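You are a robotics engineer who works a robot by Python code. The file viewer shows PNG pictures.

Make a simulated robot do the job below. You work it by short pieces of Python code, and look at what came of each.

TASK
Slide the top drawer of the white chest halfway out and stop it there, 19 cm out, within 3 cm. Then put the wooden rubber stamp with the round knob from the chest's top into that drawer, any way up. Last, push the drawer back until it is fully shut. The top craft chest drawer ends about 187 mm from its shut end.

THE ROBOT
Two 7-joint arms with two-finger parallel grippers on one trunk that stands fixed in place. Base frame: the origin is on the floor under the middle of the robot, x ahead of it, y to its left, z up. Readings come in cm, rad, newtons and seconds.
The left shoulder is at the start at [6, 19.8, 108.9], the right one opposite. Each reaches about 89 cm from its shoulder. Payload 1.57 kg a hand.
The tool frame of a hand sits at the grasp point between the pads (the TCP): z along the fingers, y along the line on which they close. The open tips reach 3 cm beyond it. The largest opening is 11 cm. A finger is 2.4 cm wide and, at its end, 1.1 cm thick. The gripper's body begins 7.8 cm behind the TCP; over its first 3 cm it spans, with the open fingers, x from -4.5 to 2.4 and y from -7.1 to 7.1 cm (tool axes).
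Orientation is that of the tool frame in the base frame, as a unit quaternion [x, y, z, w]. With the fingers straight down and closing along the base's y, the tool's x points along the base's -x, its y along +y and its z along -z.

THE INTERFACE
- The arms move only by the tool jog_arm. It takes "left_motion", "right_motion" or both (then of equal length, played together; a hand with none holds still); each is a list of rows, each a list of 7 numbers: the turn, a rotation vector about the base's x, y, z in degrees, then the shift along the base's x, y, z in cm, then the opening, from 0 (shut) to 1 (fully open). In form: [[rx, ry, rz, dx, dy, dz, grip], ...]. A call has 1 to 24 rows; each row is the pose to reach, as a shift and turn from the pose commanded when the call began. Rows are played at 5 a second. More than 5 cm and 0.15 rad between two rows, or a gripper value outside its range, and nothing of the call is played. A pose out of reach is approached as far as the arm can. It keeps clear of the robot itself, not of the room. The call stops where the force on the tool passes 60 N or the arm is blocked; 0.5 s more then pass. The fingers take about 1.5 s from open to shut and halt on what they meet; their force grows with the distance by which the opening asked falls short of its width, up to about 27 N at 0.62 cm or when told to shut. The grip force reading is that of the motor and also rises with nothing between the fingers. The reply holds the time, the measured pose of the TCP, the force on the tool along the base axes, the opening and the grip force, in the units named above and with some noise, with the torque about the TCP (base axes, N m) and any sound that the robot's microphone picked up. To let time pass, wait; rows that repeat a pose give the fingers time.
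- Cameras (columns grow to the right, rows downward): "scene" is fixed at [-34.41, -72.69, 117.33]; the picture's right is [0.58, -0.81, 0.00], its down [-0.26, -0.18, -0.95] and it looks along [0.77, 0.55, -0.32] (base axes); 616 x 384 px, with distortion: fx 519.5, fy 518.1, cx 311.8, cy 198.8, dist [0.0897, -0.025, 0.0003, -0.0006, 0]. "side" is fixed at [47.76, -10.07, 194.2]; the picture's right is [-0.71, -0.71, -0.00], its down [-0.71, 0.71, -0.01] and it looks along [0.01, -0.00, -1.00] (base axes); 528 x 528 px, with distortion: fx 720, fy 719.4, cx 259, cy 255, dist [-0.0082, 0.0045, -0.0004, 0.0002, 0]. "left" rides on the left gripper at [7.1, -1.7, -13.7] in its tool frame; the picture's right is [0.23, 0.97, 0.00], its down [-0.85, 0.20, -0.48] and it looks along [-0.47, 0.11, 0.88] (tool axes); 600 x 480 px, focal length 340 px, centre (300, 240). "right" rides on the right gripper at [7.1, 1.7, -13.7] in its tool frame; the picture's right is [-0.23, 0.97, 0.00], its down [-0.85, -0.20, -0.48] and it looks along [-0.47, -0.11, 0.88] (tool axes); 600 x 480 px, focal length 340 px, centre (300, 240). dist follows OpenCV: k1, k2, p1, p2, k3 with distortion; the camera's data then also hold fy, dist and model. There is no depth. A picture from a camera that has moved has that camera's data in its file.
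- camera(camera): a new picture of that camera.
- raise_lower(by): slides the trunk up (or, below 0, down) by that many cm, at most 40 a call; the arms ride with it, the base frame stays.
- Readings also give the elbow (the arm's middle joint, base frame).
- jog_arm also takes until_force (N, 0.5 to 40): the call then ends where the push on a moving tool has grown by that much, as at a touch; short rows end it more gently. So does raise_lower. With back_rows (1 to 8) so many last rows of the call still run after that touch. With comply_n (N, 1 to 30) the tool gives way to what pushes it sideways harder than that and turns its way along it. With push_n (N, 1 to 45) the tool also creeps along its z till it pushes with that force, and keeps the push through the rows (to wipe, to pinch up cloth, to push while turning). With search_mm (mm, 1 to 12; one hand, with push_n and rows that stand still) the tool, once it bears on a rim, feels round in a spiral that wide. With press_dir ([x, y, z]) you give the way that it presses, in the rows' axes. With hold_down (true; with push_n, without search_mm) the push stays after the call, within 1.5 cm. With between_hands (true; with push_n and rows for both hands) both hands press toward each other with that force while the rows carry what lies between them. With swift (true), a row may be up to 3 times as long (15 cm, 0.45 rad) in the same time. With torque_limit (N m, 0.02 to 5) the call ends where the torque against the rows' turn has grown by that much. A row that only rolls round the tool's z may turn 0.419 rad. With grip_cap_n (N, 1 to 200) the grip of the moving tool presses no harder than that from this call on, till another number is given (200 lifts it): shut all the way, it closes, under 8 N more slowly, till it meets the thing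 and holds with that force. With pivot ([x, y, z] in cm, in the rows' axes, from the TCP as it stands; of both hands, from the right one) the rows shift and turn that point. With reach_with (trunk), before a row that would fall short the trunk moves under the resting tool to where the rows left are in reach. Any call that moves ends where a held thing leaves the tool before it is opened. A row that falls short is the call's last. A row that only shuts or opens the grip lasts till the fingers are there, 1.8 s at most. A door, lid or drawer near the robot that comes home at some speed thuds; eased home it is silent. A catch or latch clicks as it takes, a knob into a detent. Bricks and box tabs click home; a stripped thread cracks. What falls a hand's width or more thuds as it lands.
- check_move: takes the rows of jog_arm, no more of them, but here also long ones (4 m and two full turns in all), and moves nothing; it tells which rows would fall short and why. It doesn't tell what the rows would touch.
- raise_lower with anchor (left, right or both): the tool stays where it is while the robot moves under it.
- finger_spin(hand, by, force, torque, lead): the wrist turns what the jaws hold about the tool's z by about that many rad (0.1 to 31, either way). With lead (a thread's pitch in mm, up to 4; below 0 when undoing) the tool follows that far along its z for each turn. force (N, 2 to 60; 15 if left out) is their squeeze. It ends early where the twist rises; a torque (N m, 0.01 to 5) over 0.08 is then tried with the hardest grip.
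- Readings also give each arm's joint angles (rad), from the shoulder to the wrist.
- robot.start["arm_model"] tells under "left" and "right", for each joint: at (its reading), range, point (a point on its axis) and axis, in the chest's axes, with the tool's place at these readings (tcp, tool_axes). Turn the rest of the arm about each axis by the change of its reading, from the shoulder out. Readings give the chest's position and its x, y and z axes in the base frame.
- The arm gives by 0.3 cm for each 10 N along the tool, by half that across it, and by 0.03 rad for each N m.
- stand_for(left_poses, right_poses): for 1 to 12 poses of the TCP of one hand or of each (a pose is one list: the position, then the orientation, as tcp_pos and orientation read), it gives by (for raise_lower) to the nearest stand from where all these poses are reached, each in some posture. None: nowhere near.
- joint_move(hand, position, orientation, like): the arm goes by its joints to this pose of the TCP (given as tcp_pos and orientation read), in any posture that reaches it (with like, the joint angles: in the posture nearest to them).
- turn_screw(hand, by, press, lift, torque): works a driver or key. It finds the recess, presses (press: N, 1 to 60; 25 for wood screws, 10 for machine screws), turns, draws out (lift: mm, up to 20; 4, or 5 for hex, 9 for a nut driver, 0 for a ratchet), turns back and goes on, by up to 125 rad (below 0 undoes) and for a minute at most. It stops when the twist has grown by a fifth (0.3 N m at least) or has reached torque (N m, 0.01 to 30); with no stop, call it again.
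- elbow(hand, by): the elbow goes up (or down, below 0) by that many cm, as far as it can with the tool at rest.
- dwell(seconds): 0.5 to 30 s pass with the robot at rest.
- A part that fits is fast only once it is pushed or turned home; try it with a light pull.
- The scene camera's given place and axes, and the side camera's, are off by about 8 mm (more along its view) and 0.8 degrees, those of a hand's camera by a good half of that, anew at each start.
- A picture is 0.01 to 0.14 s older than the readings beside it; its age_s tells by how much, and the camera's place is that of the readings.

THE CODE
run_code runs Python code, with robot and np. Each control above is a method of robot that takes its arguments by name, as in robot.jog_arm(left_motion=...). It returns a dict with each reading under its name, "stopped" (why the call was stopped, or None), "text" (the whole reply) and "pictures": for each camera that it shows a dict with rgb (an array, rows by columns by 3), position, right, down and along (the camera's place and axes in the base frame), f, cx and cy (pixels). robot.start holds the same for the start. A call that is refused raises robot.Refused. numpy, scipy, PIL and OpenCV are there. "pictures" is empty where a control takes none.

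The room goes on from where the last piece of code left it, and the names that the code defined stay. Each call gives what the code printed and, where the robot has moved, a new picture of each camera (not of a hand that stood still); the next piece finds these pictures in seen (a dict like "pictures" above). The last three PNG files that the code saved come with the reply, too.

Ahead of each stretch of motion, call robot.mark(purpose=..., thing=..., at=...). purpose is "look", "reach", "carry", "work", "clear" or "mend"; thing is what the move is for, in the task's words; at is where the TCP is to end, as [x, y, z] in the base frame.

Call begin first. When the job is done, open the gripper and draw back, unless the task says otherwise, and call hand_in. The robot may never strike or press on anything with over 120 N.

Request:
begin()

```text
The code runs in /workdir/runs/start0.
time_s: 0.0
left_tcp_pos: [47.96, 9.71, 104.61]
left_orientation: [0.0, 1.0, 0.0, -0.001]
left_force: [-0.2, -0.7, 0.0]
left_wrist_torque: [0.03, 0.0, -0.03]
left_grip_width: 10.99
left_grasp_force: 0.0
left_joint angles: [-0.695, 0.358, -0.391, 1.721, -0.211, 1.206, 0.407]
left_elbow: [17.44, 21.94, 137.58]
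right_tcp_pos: [47.02, -25.92, 102.05]
right_orientation: [0.001, 1.0, 0.0, 0.0]
right_force: [-0.3, -0.7, 0.0]
right_wrist_torque: [0.0, 0.0, -0.01]
right_grip_width: 10.99
right_grasp_force: 0.3
right_joint angles: [-0.089, 0.178, -0.091, 1.84, -0.367, 1.15, 0.155]
right_elbow: [14.98, -29.6, 136.85]
trunk travel left (down, up): [-53.7, 5.3]
chest position: [0.16, -0.07, 108.98]
chest axes: [[1.0, 0.0002, -0.0015], [-0.0002, 1.0, 0.0004], [0.0015, -0.0004, 1.0]]
at 0 s; pictures: scene, right, left, side
```

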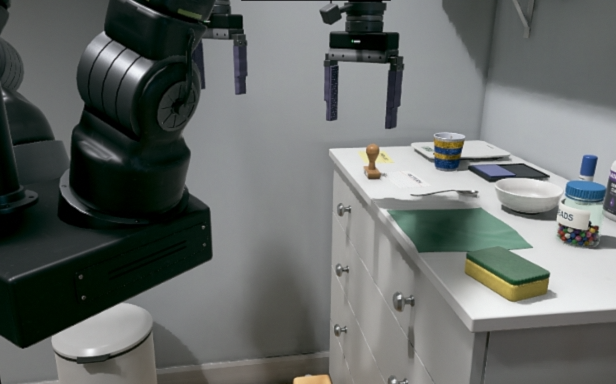

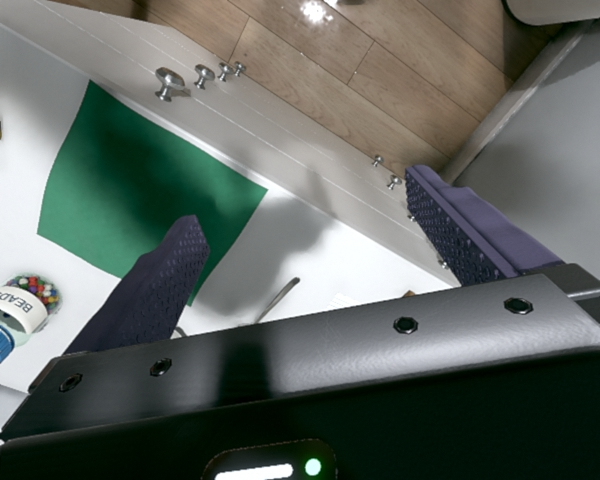

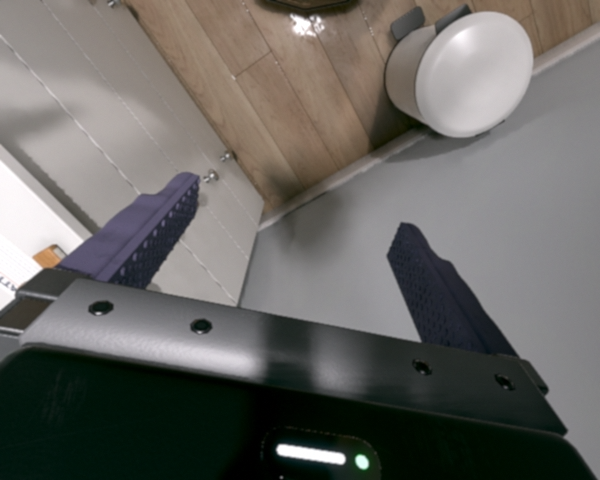

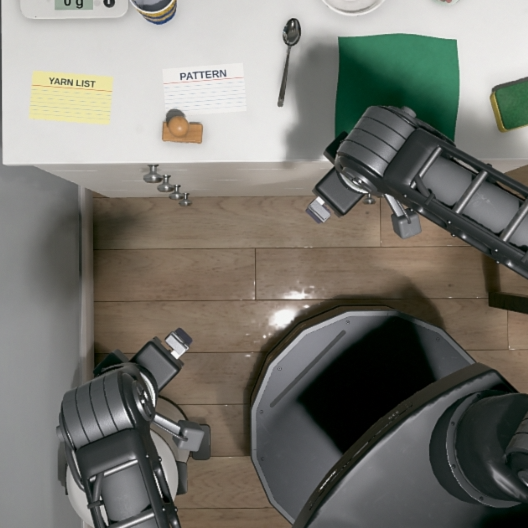

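```python
import cv2, json
from PIL import Image
S=robot.start
print({k:(v if k not in('pictures',) else None) for k,v in S.items() if k!='text'})
for n,p in S['pictures'].items():
    print(n,{k:v for k,v in p.items() if k!='rgb'})
def sv(p,name,box=None,s=2):
    im=Image.fromarray(p['rgb'] if isinstance(p,dict) else p)
    if box: im=im.crop(box)
    im=im.resize((im.width*s,im.height*s),Image.BICUBIC); im.save(name)
sv(S['pictures']['scene'],'scene.png',s=3)
sv(S['pictures']['side'],'side.png',s=3)
```

```text
{'stopped': None, 'time_s': 0.0, 'left_tcp_pos': [47.96, 9.71, 104.61], 'left_orientation': [0.0, 1.0, 0.0, -0.001], 'left_force': [-0.2, -0.7, 0.0], 'left_wrist_torque': [0.03, 0.0, -0.03], 'left_grip_width': 10.99, 'left_grasp_force': 0.0, 'left_joint angles': [-0.695, 0.358, -0.391, 1.721, -0.211, 1.206, 0.407], 'left_elbow': [17.44, 21.94, 137.58], 'right_tcp_pos': [47.02, -25.92, 102.05], 'right_orientation': [0.001, 1.0, 0.0, 0.0], 'right_force': [-0.3, -0.7, 0.0], 'right_wrist_torque': [0.0, 0.0, -0.01], 'right_grip_width': 10.99, 'right_grasp_force': 0.3, 'right_joint angles': [-0.089, 0.178, -0.091, 1.84, -0.367, 1.15, 0.155], 'right_elbow': [14.98, -29.6, 136.85], 'trunk travel left (down, up)': [-53.7, 5.3], 'chest position': [0.16, -0.07, 108.98], 'chest axes': [[1.0, 0.0002, -0.0015], [-0.0002, 1.0, 0.0004], [0.0015, -0.0004, 1.0]], 'pictures': None, 'arm_model': {'left': {'at': [-0.69447, 0.35814, -0.39095, 1.72107, -0.21206, 1.20672, 0.40631], 'range': [[-2.25147, 2.25147], [-1.46608, 2.05949], [-2.56563, 2.56563], [0.03491, 2.56563], [-2.86234, 2.86234], [-1.41372, 1.41372], [-3.00197, 3.00197]], 'point': [[5.86, 14.39, -15.03], [5.83, 19.89, 0.02], [8.31, 20.91, 8.87], [17.36, 22.01, 28.73], [28.02, 18.26, 28.24], [47.59, 9.84, 20.17], [47.61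, 9.84, 13.17]], 'axis': [[-0.0014, 0.3433, 0.9392], [0.6404, 0.7217, -0.2628], [-0.2679, -0.1108, -0.9571], [0.3178, 0.9276, -0.1964], [-0.8592, 0.3693, 0.3542], [0.3951, 0.9186, 0.0004], [-0.002, 0.0004, 1.0]], 'slides': [False, False, False, False, False, False, False], 'tcp': [47.64, 9.83, -4.13], 'tool_axes': [[-1.0, -0.0002, -0.002], [-0.0002, 1.0, -0.0004], [0.002, -0.0004, -1.0]]}, 'right': {'at': [-0.08884, 0.17837, -0.09093, 1.83888, -0.36687, 1.15052, 0.15446], 'range': [[-2.25147, 2.25147], [-1.46608, 2.05949], [-2.56563, 2.56563], [0.03491, 2.56563], [-2.86234, 2.86234], [-1.41372, 1.41372], [-3.00197, 3.00197]], 'point': [[5.86, -14.31, -15.02], [5.83, -19.8, 0.04], [7.45, -22.77, 8.64], [14.79, -29.51, 28.1], [26.02, -29.07, 26.82], [46.58, -25.87, 17.56], [46.6, -25.87, 10.56]], 'axis': [[0.0014, 0.3425, -0.9395], [-0.0893, 0.9358, 0.341], [0.1754, -0.3223, 0.9303], [0.0001, 0.9449, 0.3273], [0.9029, 0.1406, -0.4063], [-0.1541, 0.9881, -0.0006], [0.002, -0.0002, -1.0]], 'slides': [False, False, False, False, False, False, False], 'tcp': [46.63, -25.88, -6.74], 'tool_axes': [[-1.0, -0.0002, -0.002], [-0.0002, 1.0, -0.0002], [0.002, -0.0002, -1.0]]}}}
scene {'position': array([-34.41, -72.69, 117.33]), 'right': array([ 0.5802, -0.8145,  0.    ]), 'down': array([-0.2597, -0.185 , -0.9478]), 'along': array([ 0.772 ,  0.5499, -0.3189]), 'f': 519.5, 'cx': 311.8, 'cy': 198.8, 'fy': 518.1, 'dist': array([ 0.0897, -0.025 ,  0.0003, -0.0006,  0.    ]), 'model': 'radial', 'age_s': 0.096}
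right {'position': array([ 39.74, -24.2 , 115.57]), 'right': array([ 2.264e-01,  9.740e-01, -5.000e-04]), 'down': array([ 0.8552, -0.1986,  0.4788]), 'along': array([ 0.4662, -0.1088, -0.8779]), 'f': 339.6, 'cx': 300.0, 'cy': 240.0, 'age_s': 0.1}
left {'position': array([ 40.75,   7.99, 118.4 ]), 'right': array([-0.2278,  0.9738,  0.0012]), 'down': array([0.856 , 0.1996, 0.4768]), 'along': array([ 0.464 ,  0.1096, -0.879 ]), 'f': 339.6, 'cx': 300.0, 'cy': 240.0, 'age_s': 0.085}
side {'position': array([ 47.76, -10.07, 194.2 ]), 'right': array([-0.707 , -0.7072, -0.0025]), 'down': array([-0.7072,  0.707 , -0.0077]), 'along': array([ 0.0072, -0.0036, -1.    ]), 'f': 720.0, 'cx': 259.0, 'cy': 255.0, 'fy': 719.4, 'dist': array([-0.0082,  0.0045, -0.0004,  0.0002,  0.    ]), 'model': 'radial', 'age_s': 0.074}
at 0 s; pictures: scene.png, side.png
```

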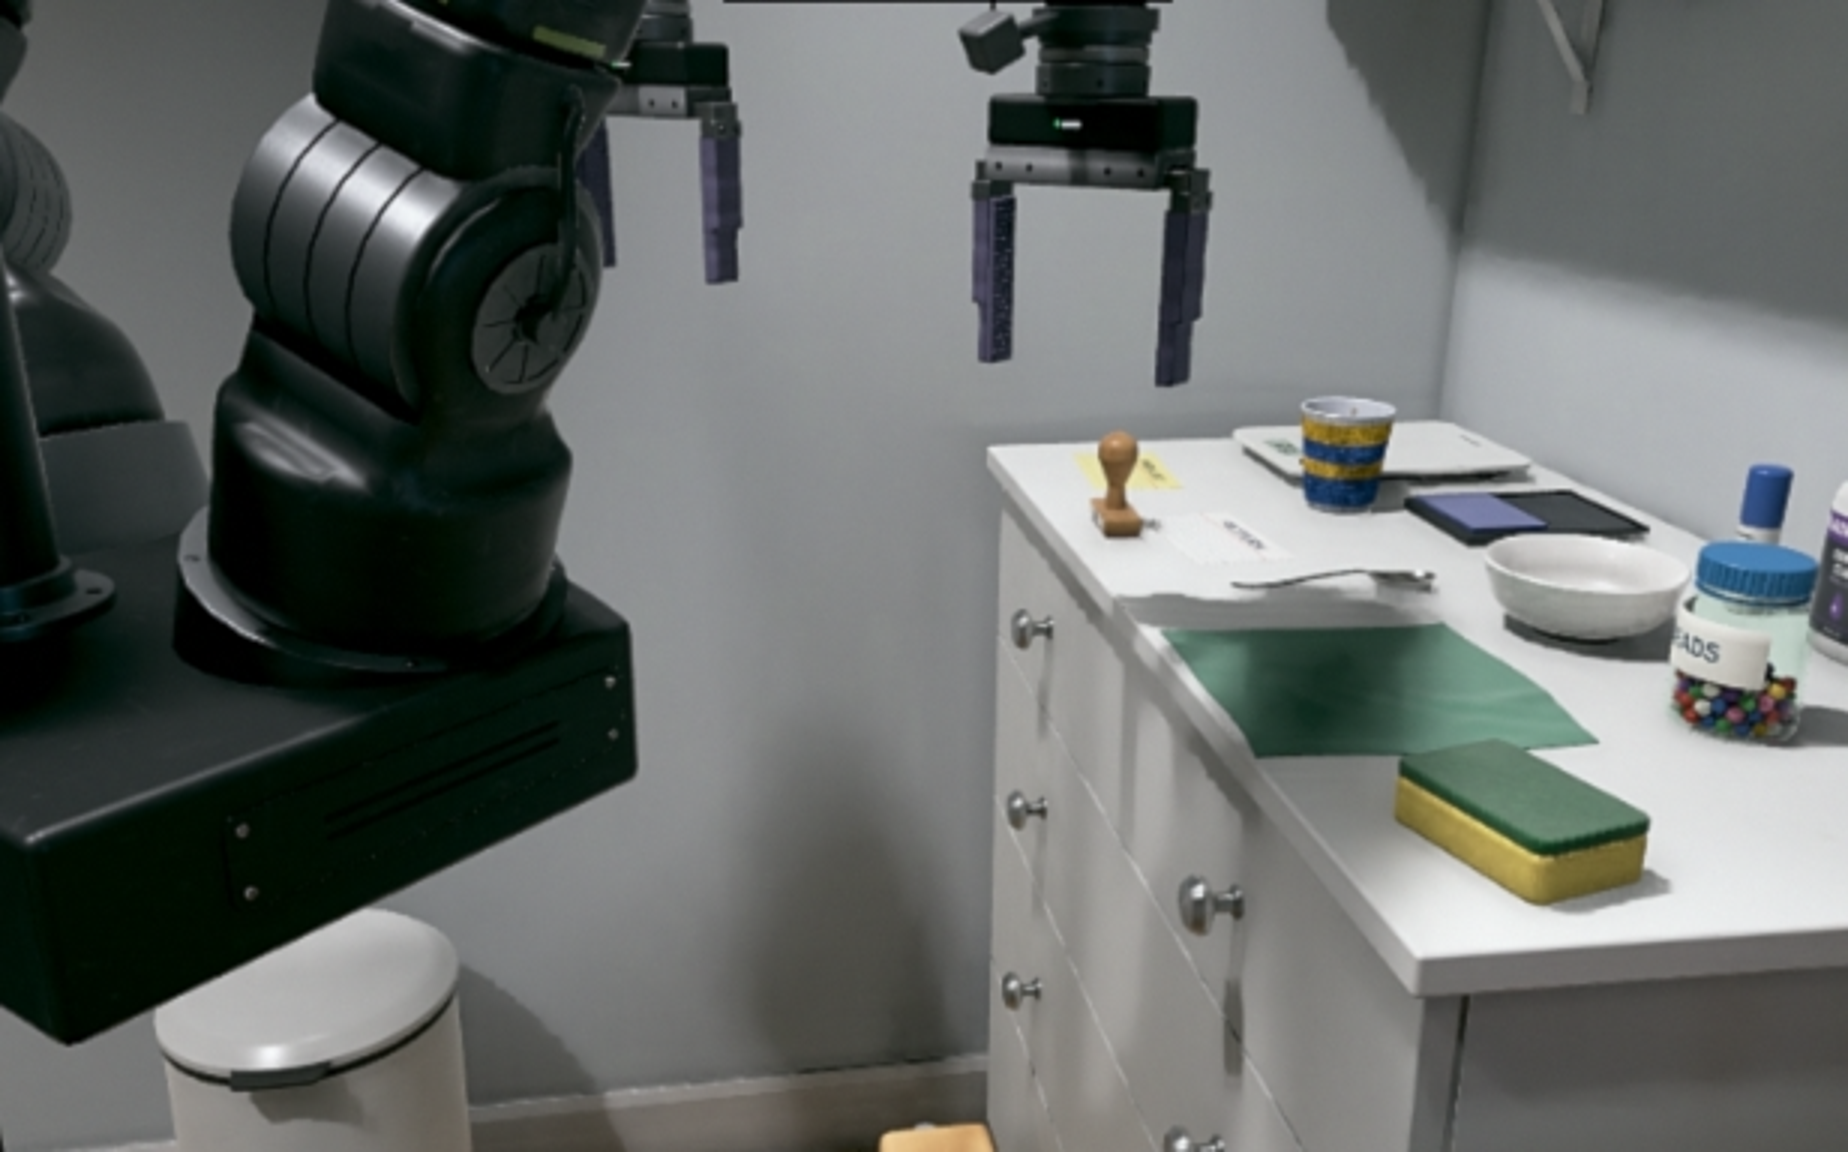

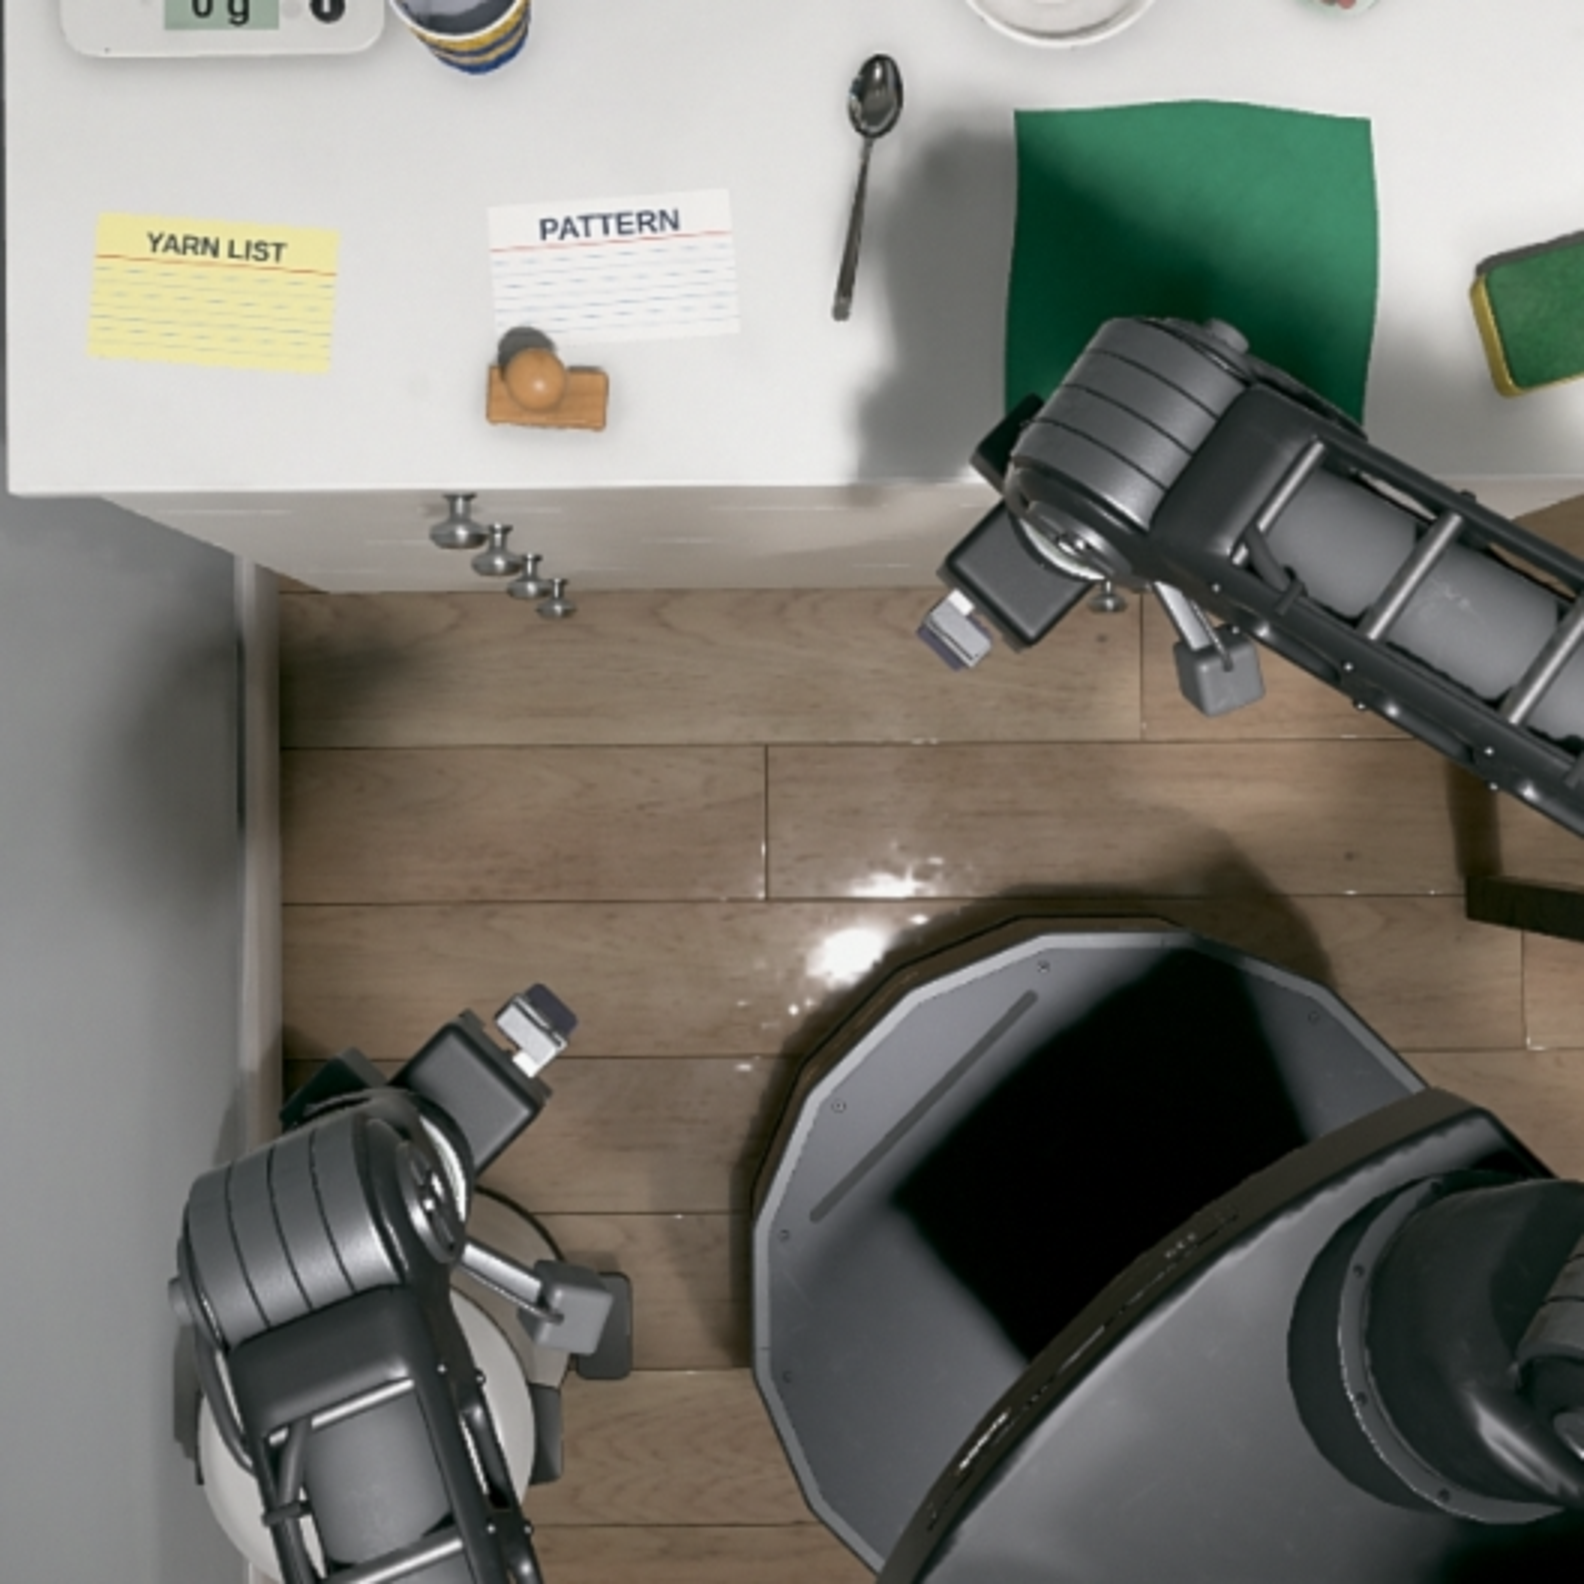

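```python
from scipy.spatial.transform import Rotation as Rot
def ray(p,u,v):
    fy=p.get('fy',p['f'])
    if 'dist' in p:
        K=np.array([[p['f'],0,p['cx']],[0,fy,p['cy']],[0,0,1.]])
        x,y=cv2.undistortPoints(np.array([[[u,v]]],float),K,np.array(p['dist'],float))[0,0]
    else: x,y=(u-p['cx'])/p['f'],(v-p['cy'])/fy
    d=x*np.array(p['right'])+y*np.array(p['down'])+np.array(p['along'])
    return np.array(p['position'],float),d/np.linalg.norm(d)
def proj(p,X):
    d=np.array(X,float)-p['position']; z=d@p['along']; x=d@p['right']/z; y=d@p['down']/z
    if 'dist' in p:
        k1,k2,p1,p2,k3=p['dist']; r=x*x+y*y; s=1+k1*r+k2*r*r+k3*r**3
        x,y=x*s+2*p1*x*y+p2*(r+2*x*x),y*s+p1*(r+2*y*y)+2*p2*x*y
    return np.array([p['f']*x+p['cx'],p.get('fy',p['f'])*y+p['cy']])
def tri(obs):
    A=np.zeros((3,3));b=np.zeros(3);R=[ray(*o) for o in obs]
    for o,d in R:
        M=np.eye(3)-np.outer(d,d);A+=M;b+=M@o
    X=np.linalg.solve(A,b)
    return X.round(2),[round(float(np.linalg.norm(np.cross(X-o,d))),2) for o,d in R]
def onz(p,u,v,z):
    o,d=ray(p,u,v);return o+d*(z-o[2])/d[2]
P=S['pictures'];sc,sd,rc,lc=P['scene'],P['side'],P['right'],P['left']
print('far knob',tri([(sc,1022/3,629/3),(sd,457/3,535/3)]))
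print('far knob2',tri([(sc,1017/3,810/3),(sd,496/3,563/3)]))
print('far knob3',tri([(sc,1012/3,991/3),(sd,529/3,588/3)]))
print('near knob',tri([(sc,1196/3,905/3),(rc,170,78)]))
print('stamp knob',tri([(sc,1118/3,451/3),(sd,536/3,378/3)]))
print('top corner',tri([(sc,988/3,447/3),(sd,9/3,494/3)]))
print('spoon end',tri([(sc,1233/3,585/3),(sd,841/3,318/3),(rc,298,280)]))
print('cloth corner',tri([(sc,1445/3,624/3),(sd,1015/3,110/3)]))
print('cloth corner',tri([(sc,1600/3,742/3),(sd,1371/3,119/3),(rc,37,233)]))
print('cloth corner',tri([(sc,1161/3,629/3),(rc,268,190)]))
print('cloth corner',tri([(sc,1256/3,757/3),(rc,90,80)]))
sv(rc,'r.png',s=3);sv(lc,'l.png',s=3)
```

```text
far knob (array([70.52, -6.92, 72.83]), [0.01, 0.01])
far knob2 (array([70.57, -6.87, 55.93]), [0.15, 0.15])
far knob3 (array([70.54, -6.8 , 37.74]), [0.25, 0.25])
near knob (array([ 38.52, -39.16,  72.29]), [0.2, 0.2])
stamp knob (array([ 70.14, -15.52,  89.44]), [0.06, 0.06])
top corner (array([86.4 ,  7.45, 83.58]), [0.17, 0.17])
spoon end (array([ 62.36, -29.37,  83.08]), [0.11, 0.32, 0.37])
cloth corner (array([ 63.94, -43.38,  82.69]), [0.22, 0.22])
cloth corner (array([ 50.27, -56.22,  82.47]), [0.24, 0.34, 0.33])
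cloth corner (array([ 50.5 , -29.96,  83.53]), [0.03, 0.03])
cloth corner (array([ 37.42, -42.5 ,  82.76]), [0.07, 0.07])
at 0 s; pictures: r.png, l.png
```

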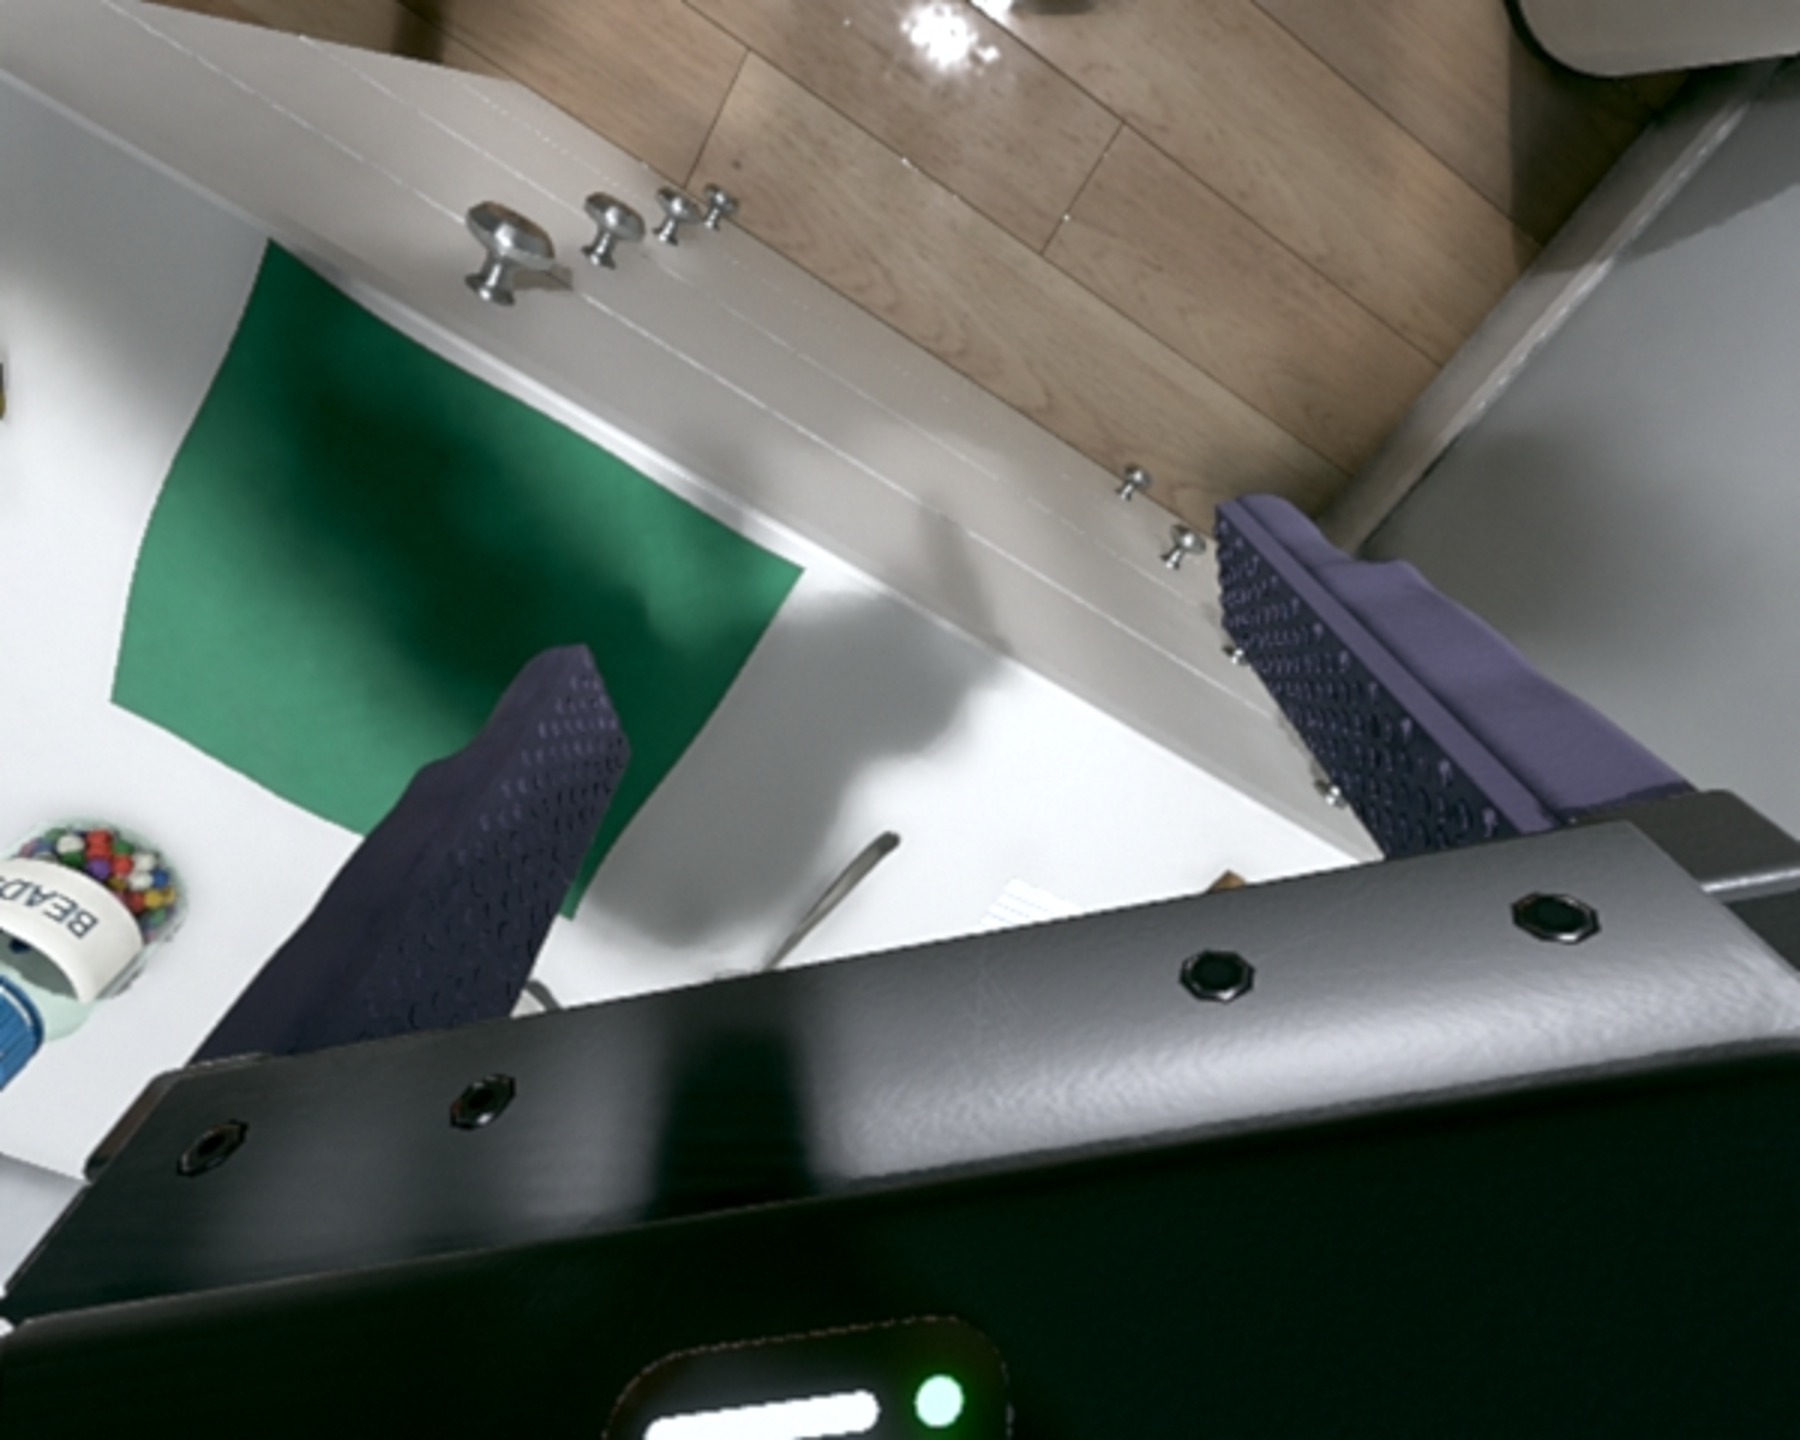

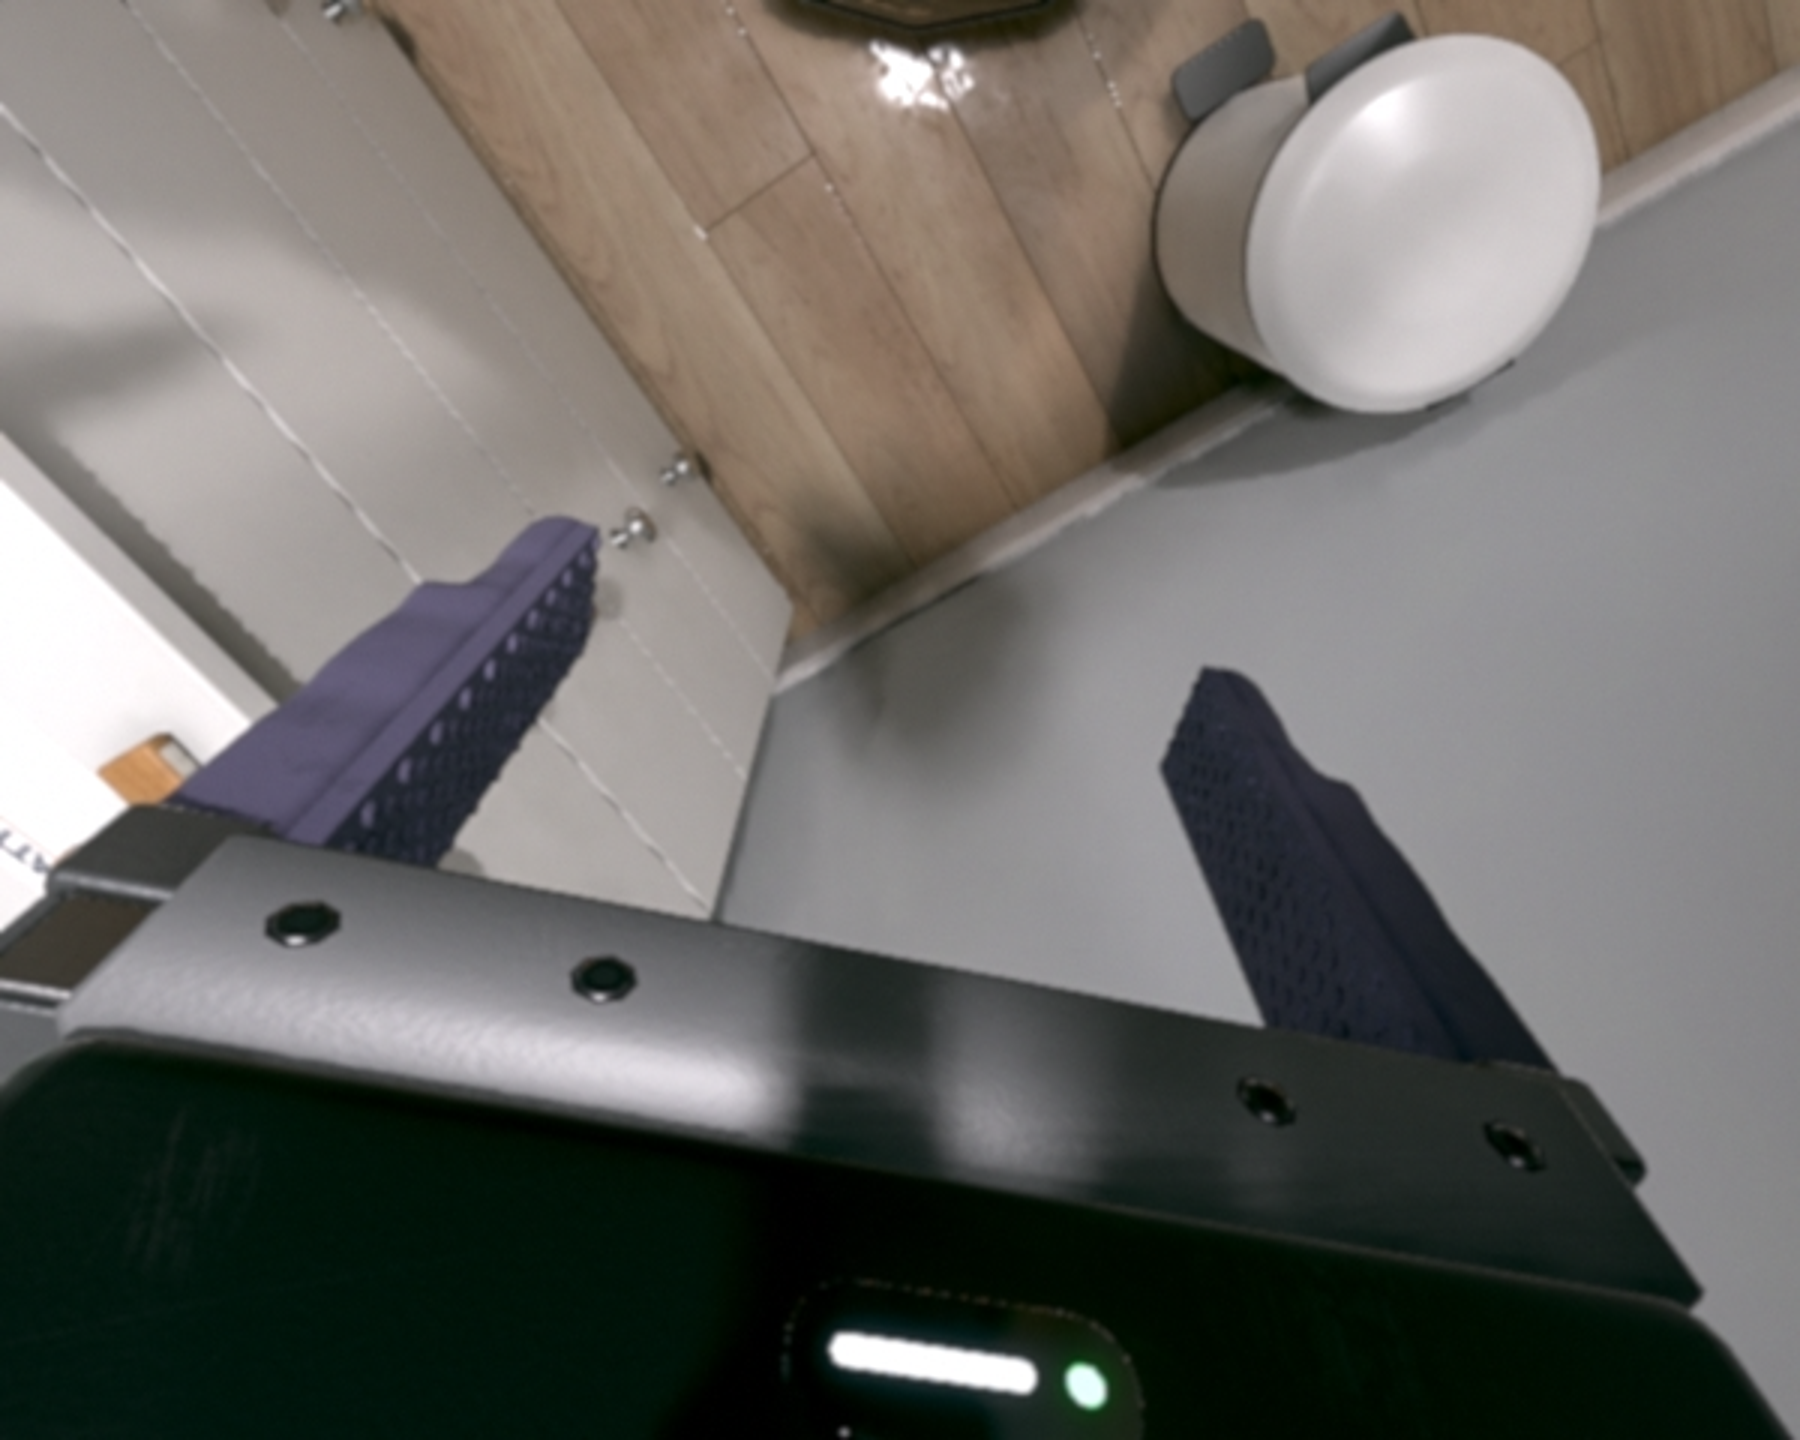

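```python
from PIL import ImageDraw
def pose(r,h): return np.array(r[h+'_tcp_pos'],float),Rot.from_quat(r[h+'_orientation'])
def tips(r,h):
    p,R=pose(r,h);w=r[h+'_grip_width']/2
    return [p+R.apply([x,s*(w+t),3]) for s in(-1,1) for x in(-1.2,1.2) for t in (0,1.1)]
def over(p,pts,box,s):
    im=Image.fromarray(p['rgb']).crop(box);im=im.resize((im.width*s,im.height*s),Image.BICUBIC);d=ImageDraw.Draw(im)
    for X in pts:
        u,v=(proj(p,X)-box[:2])*s
        d.ellipse([u-2,v-2,u+2,v+2],fill='red')
    return im
T=tips(S,'left')+tips(S,'right')
over(sc,T,np.array([180,50,420,230]),6).save('a.png')
a=over(lc,tips(S,'left'),np.array([140,130,460,290]),4);b=over(rc,tips(S,'right'),np.array([140,130,460,290]),4)
im=Image.new('RGB',(a.width,a.height*2));im.paste(a,(0,0));im.paste(b,(0,a.height));im.save('b.png')
over(sd,T,np.array([120,90,360,370]),5).save('c.png')
U=np.array([-1,-1,0])/2**.5;N=np.array([-1,1,0])/2**.5;Z=np.array([0,0,1.])
def un(X): return np.array([X@U,X@N,X[2]]).round(2)
def xyz(u,n,z): return u*U+n*N+z*Z
def Rtilt(deg):
    t=np.radians(deg);z=-N*np.cos(t)-Z*np.sin(t);y=-U;x=np.cross(y,z)
    return Rot.from_matrix(np.c_[x,y,z])
K=np.array([70.5,-6.9,72.7])
pl,Rl=pose(S,'left')
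for t in (15,25,35):
    R=Rtilt(t);rv=np.degrees((R*Rl.inv()).as_rotvec());zt=R.apply([0,0,1])
    g=K-1.5*zt
    rows=[[*rv,*(q-pl),.55] for q in (g-8*zt,g,g+10*N,g+19*N,g+24*N)]
    print(t,rv,robot.check_move(left_motion=[[float(x) for x in r] for r in rows])['text'])
```

```text
15 [-29.40316235 -70.98551333 -38.2397091 ] every row is in reach
25 [-25.50994985 -61.5864669  -39.9543746 ] every row is in reach
35 [-21.60723302 -52.164475   -41.4059611 ] every row is in reach
at 0 s; pictures: scene, side, a.png, b.png, c.png
```

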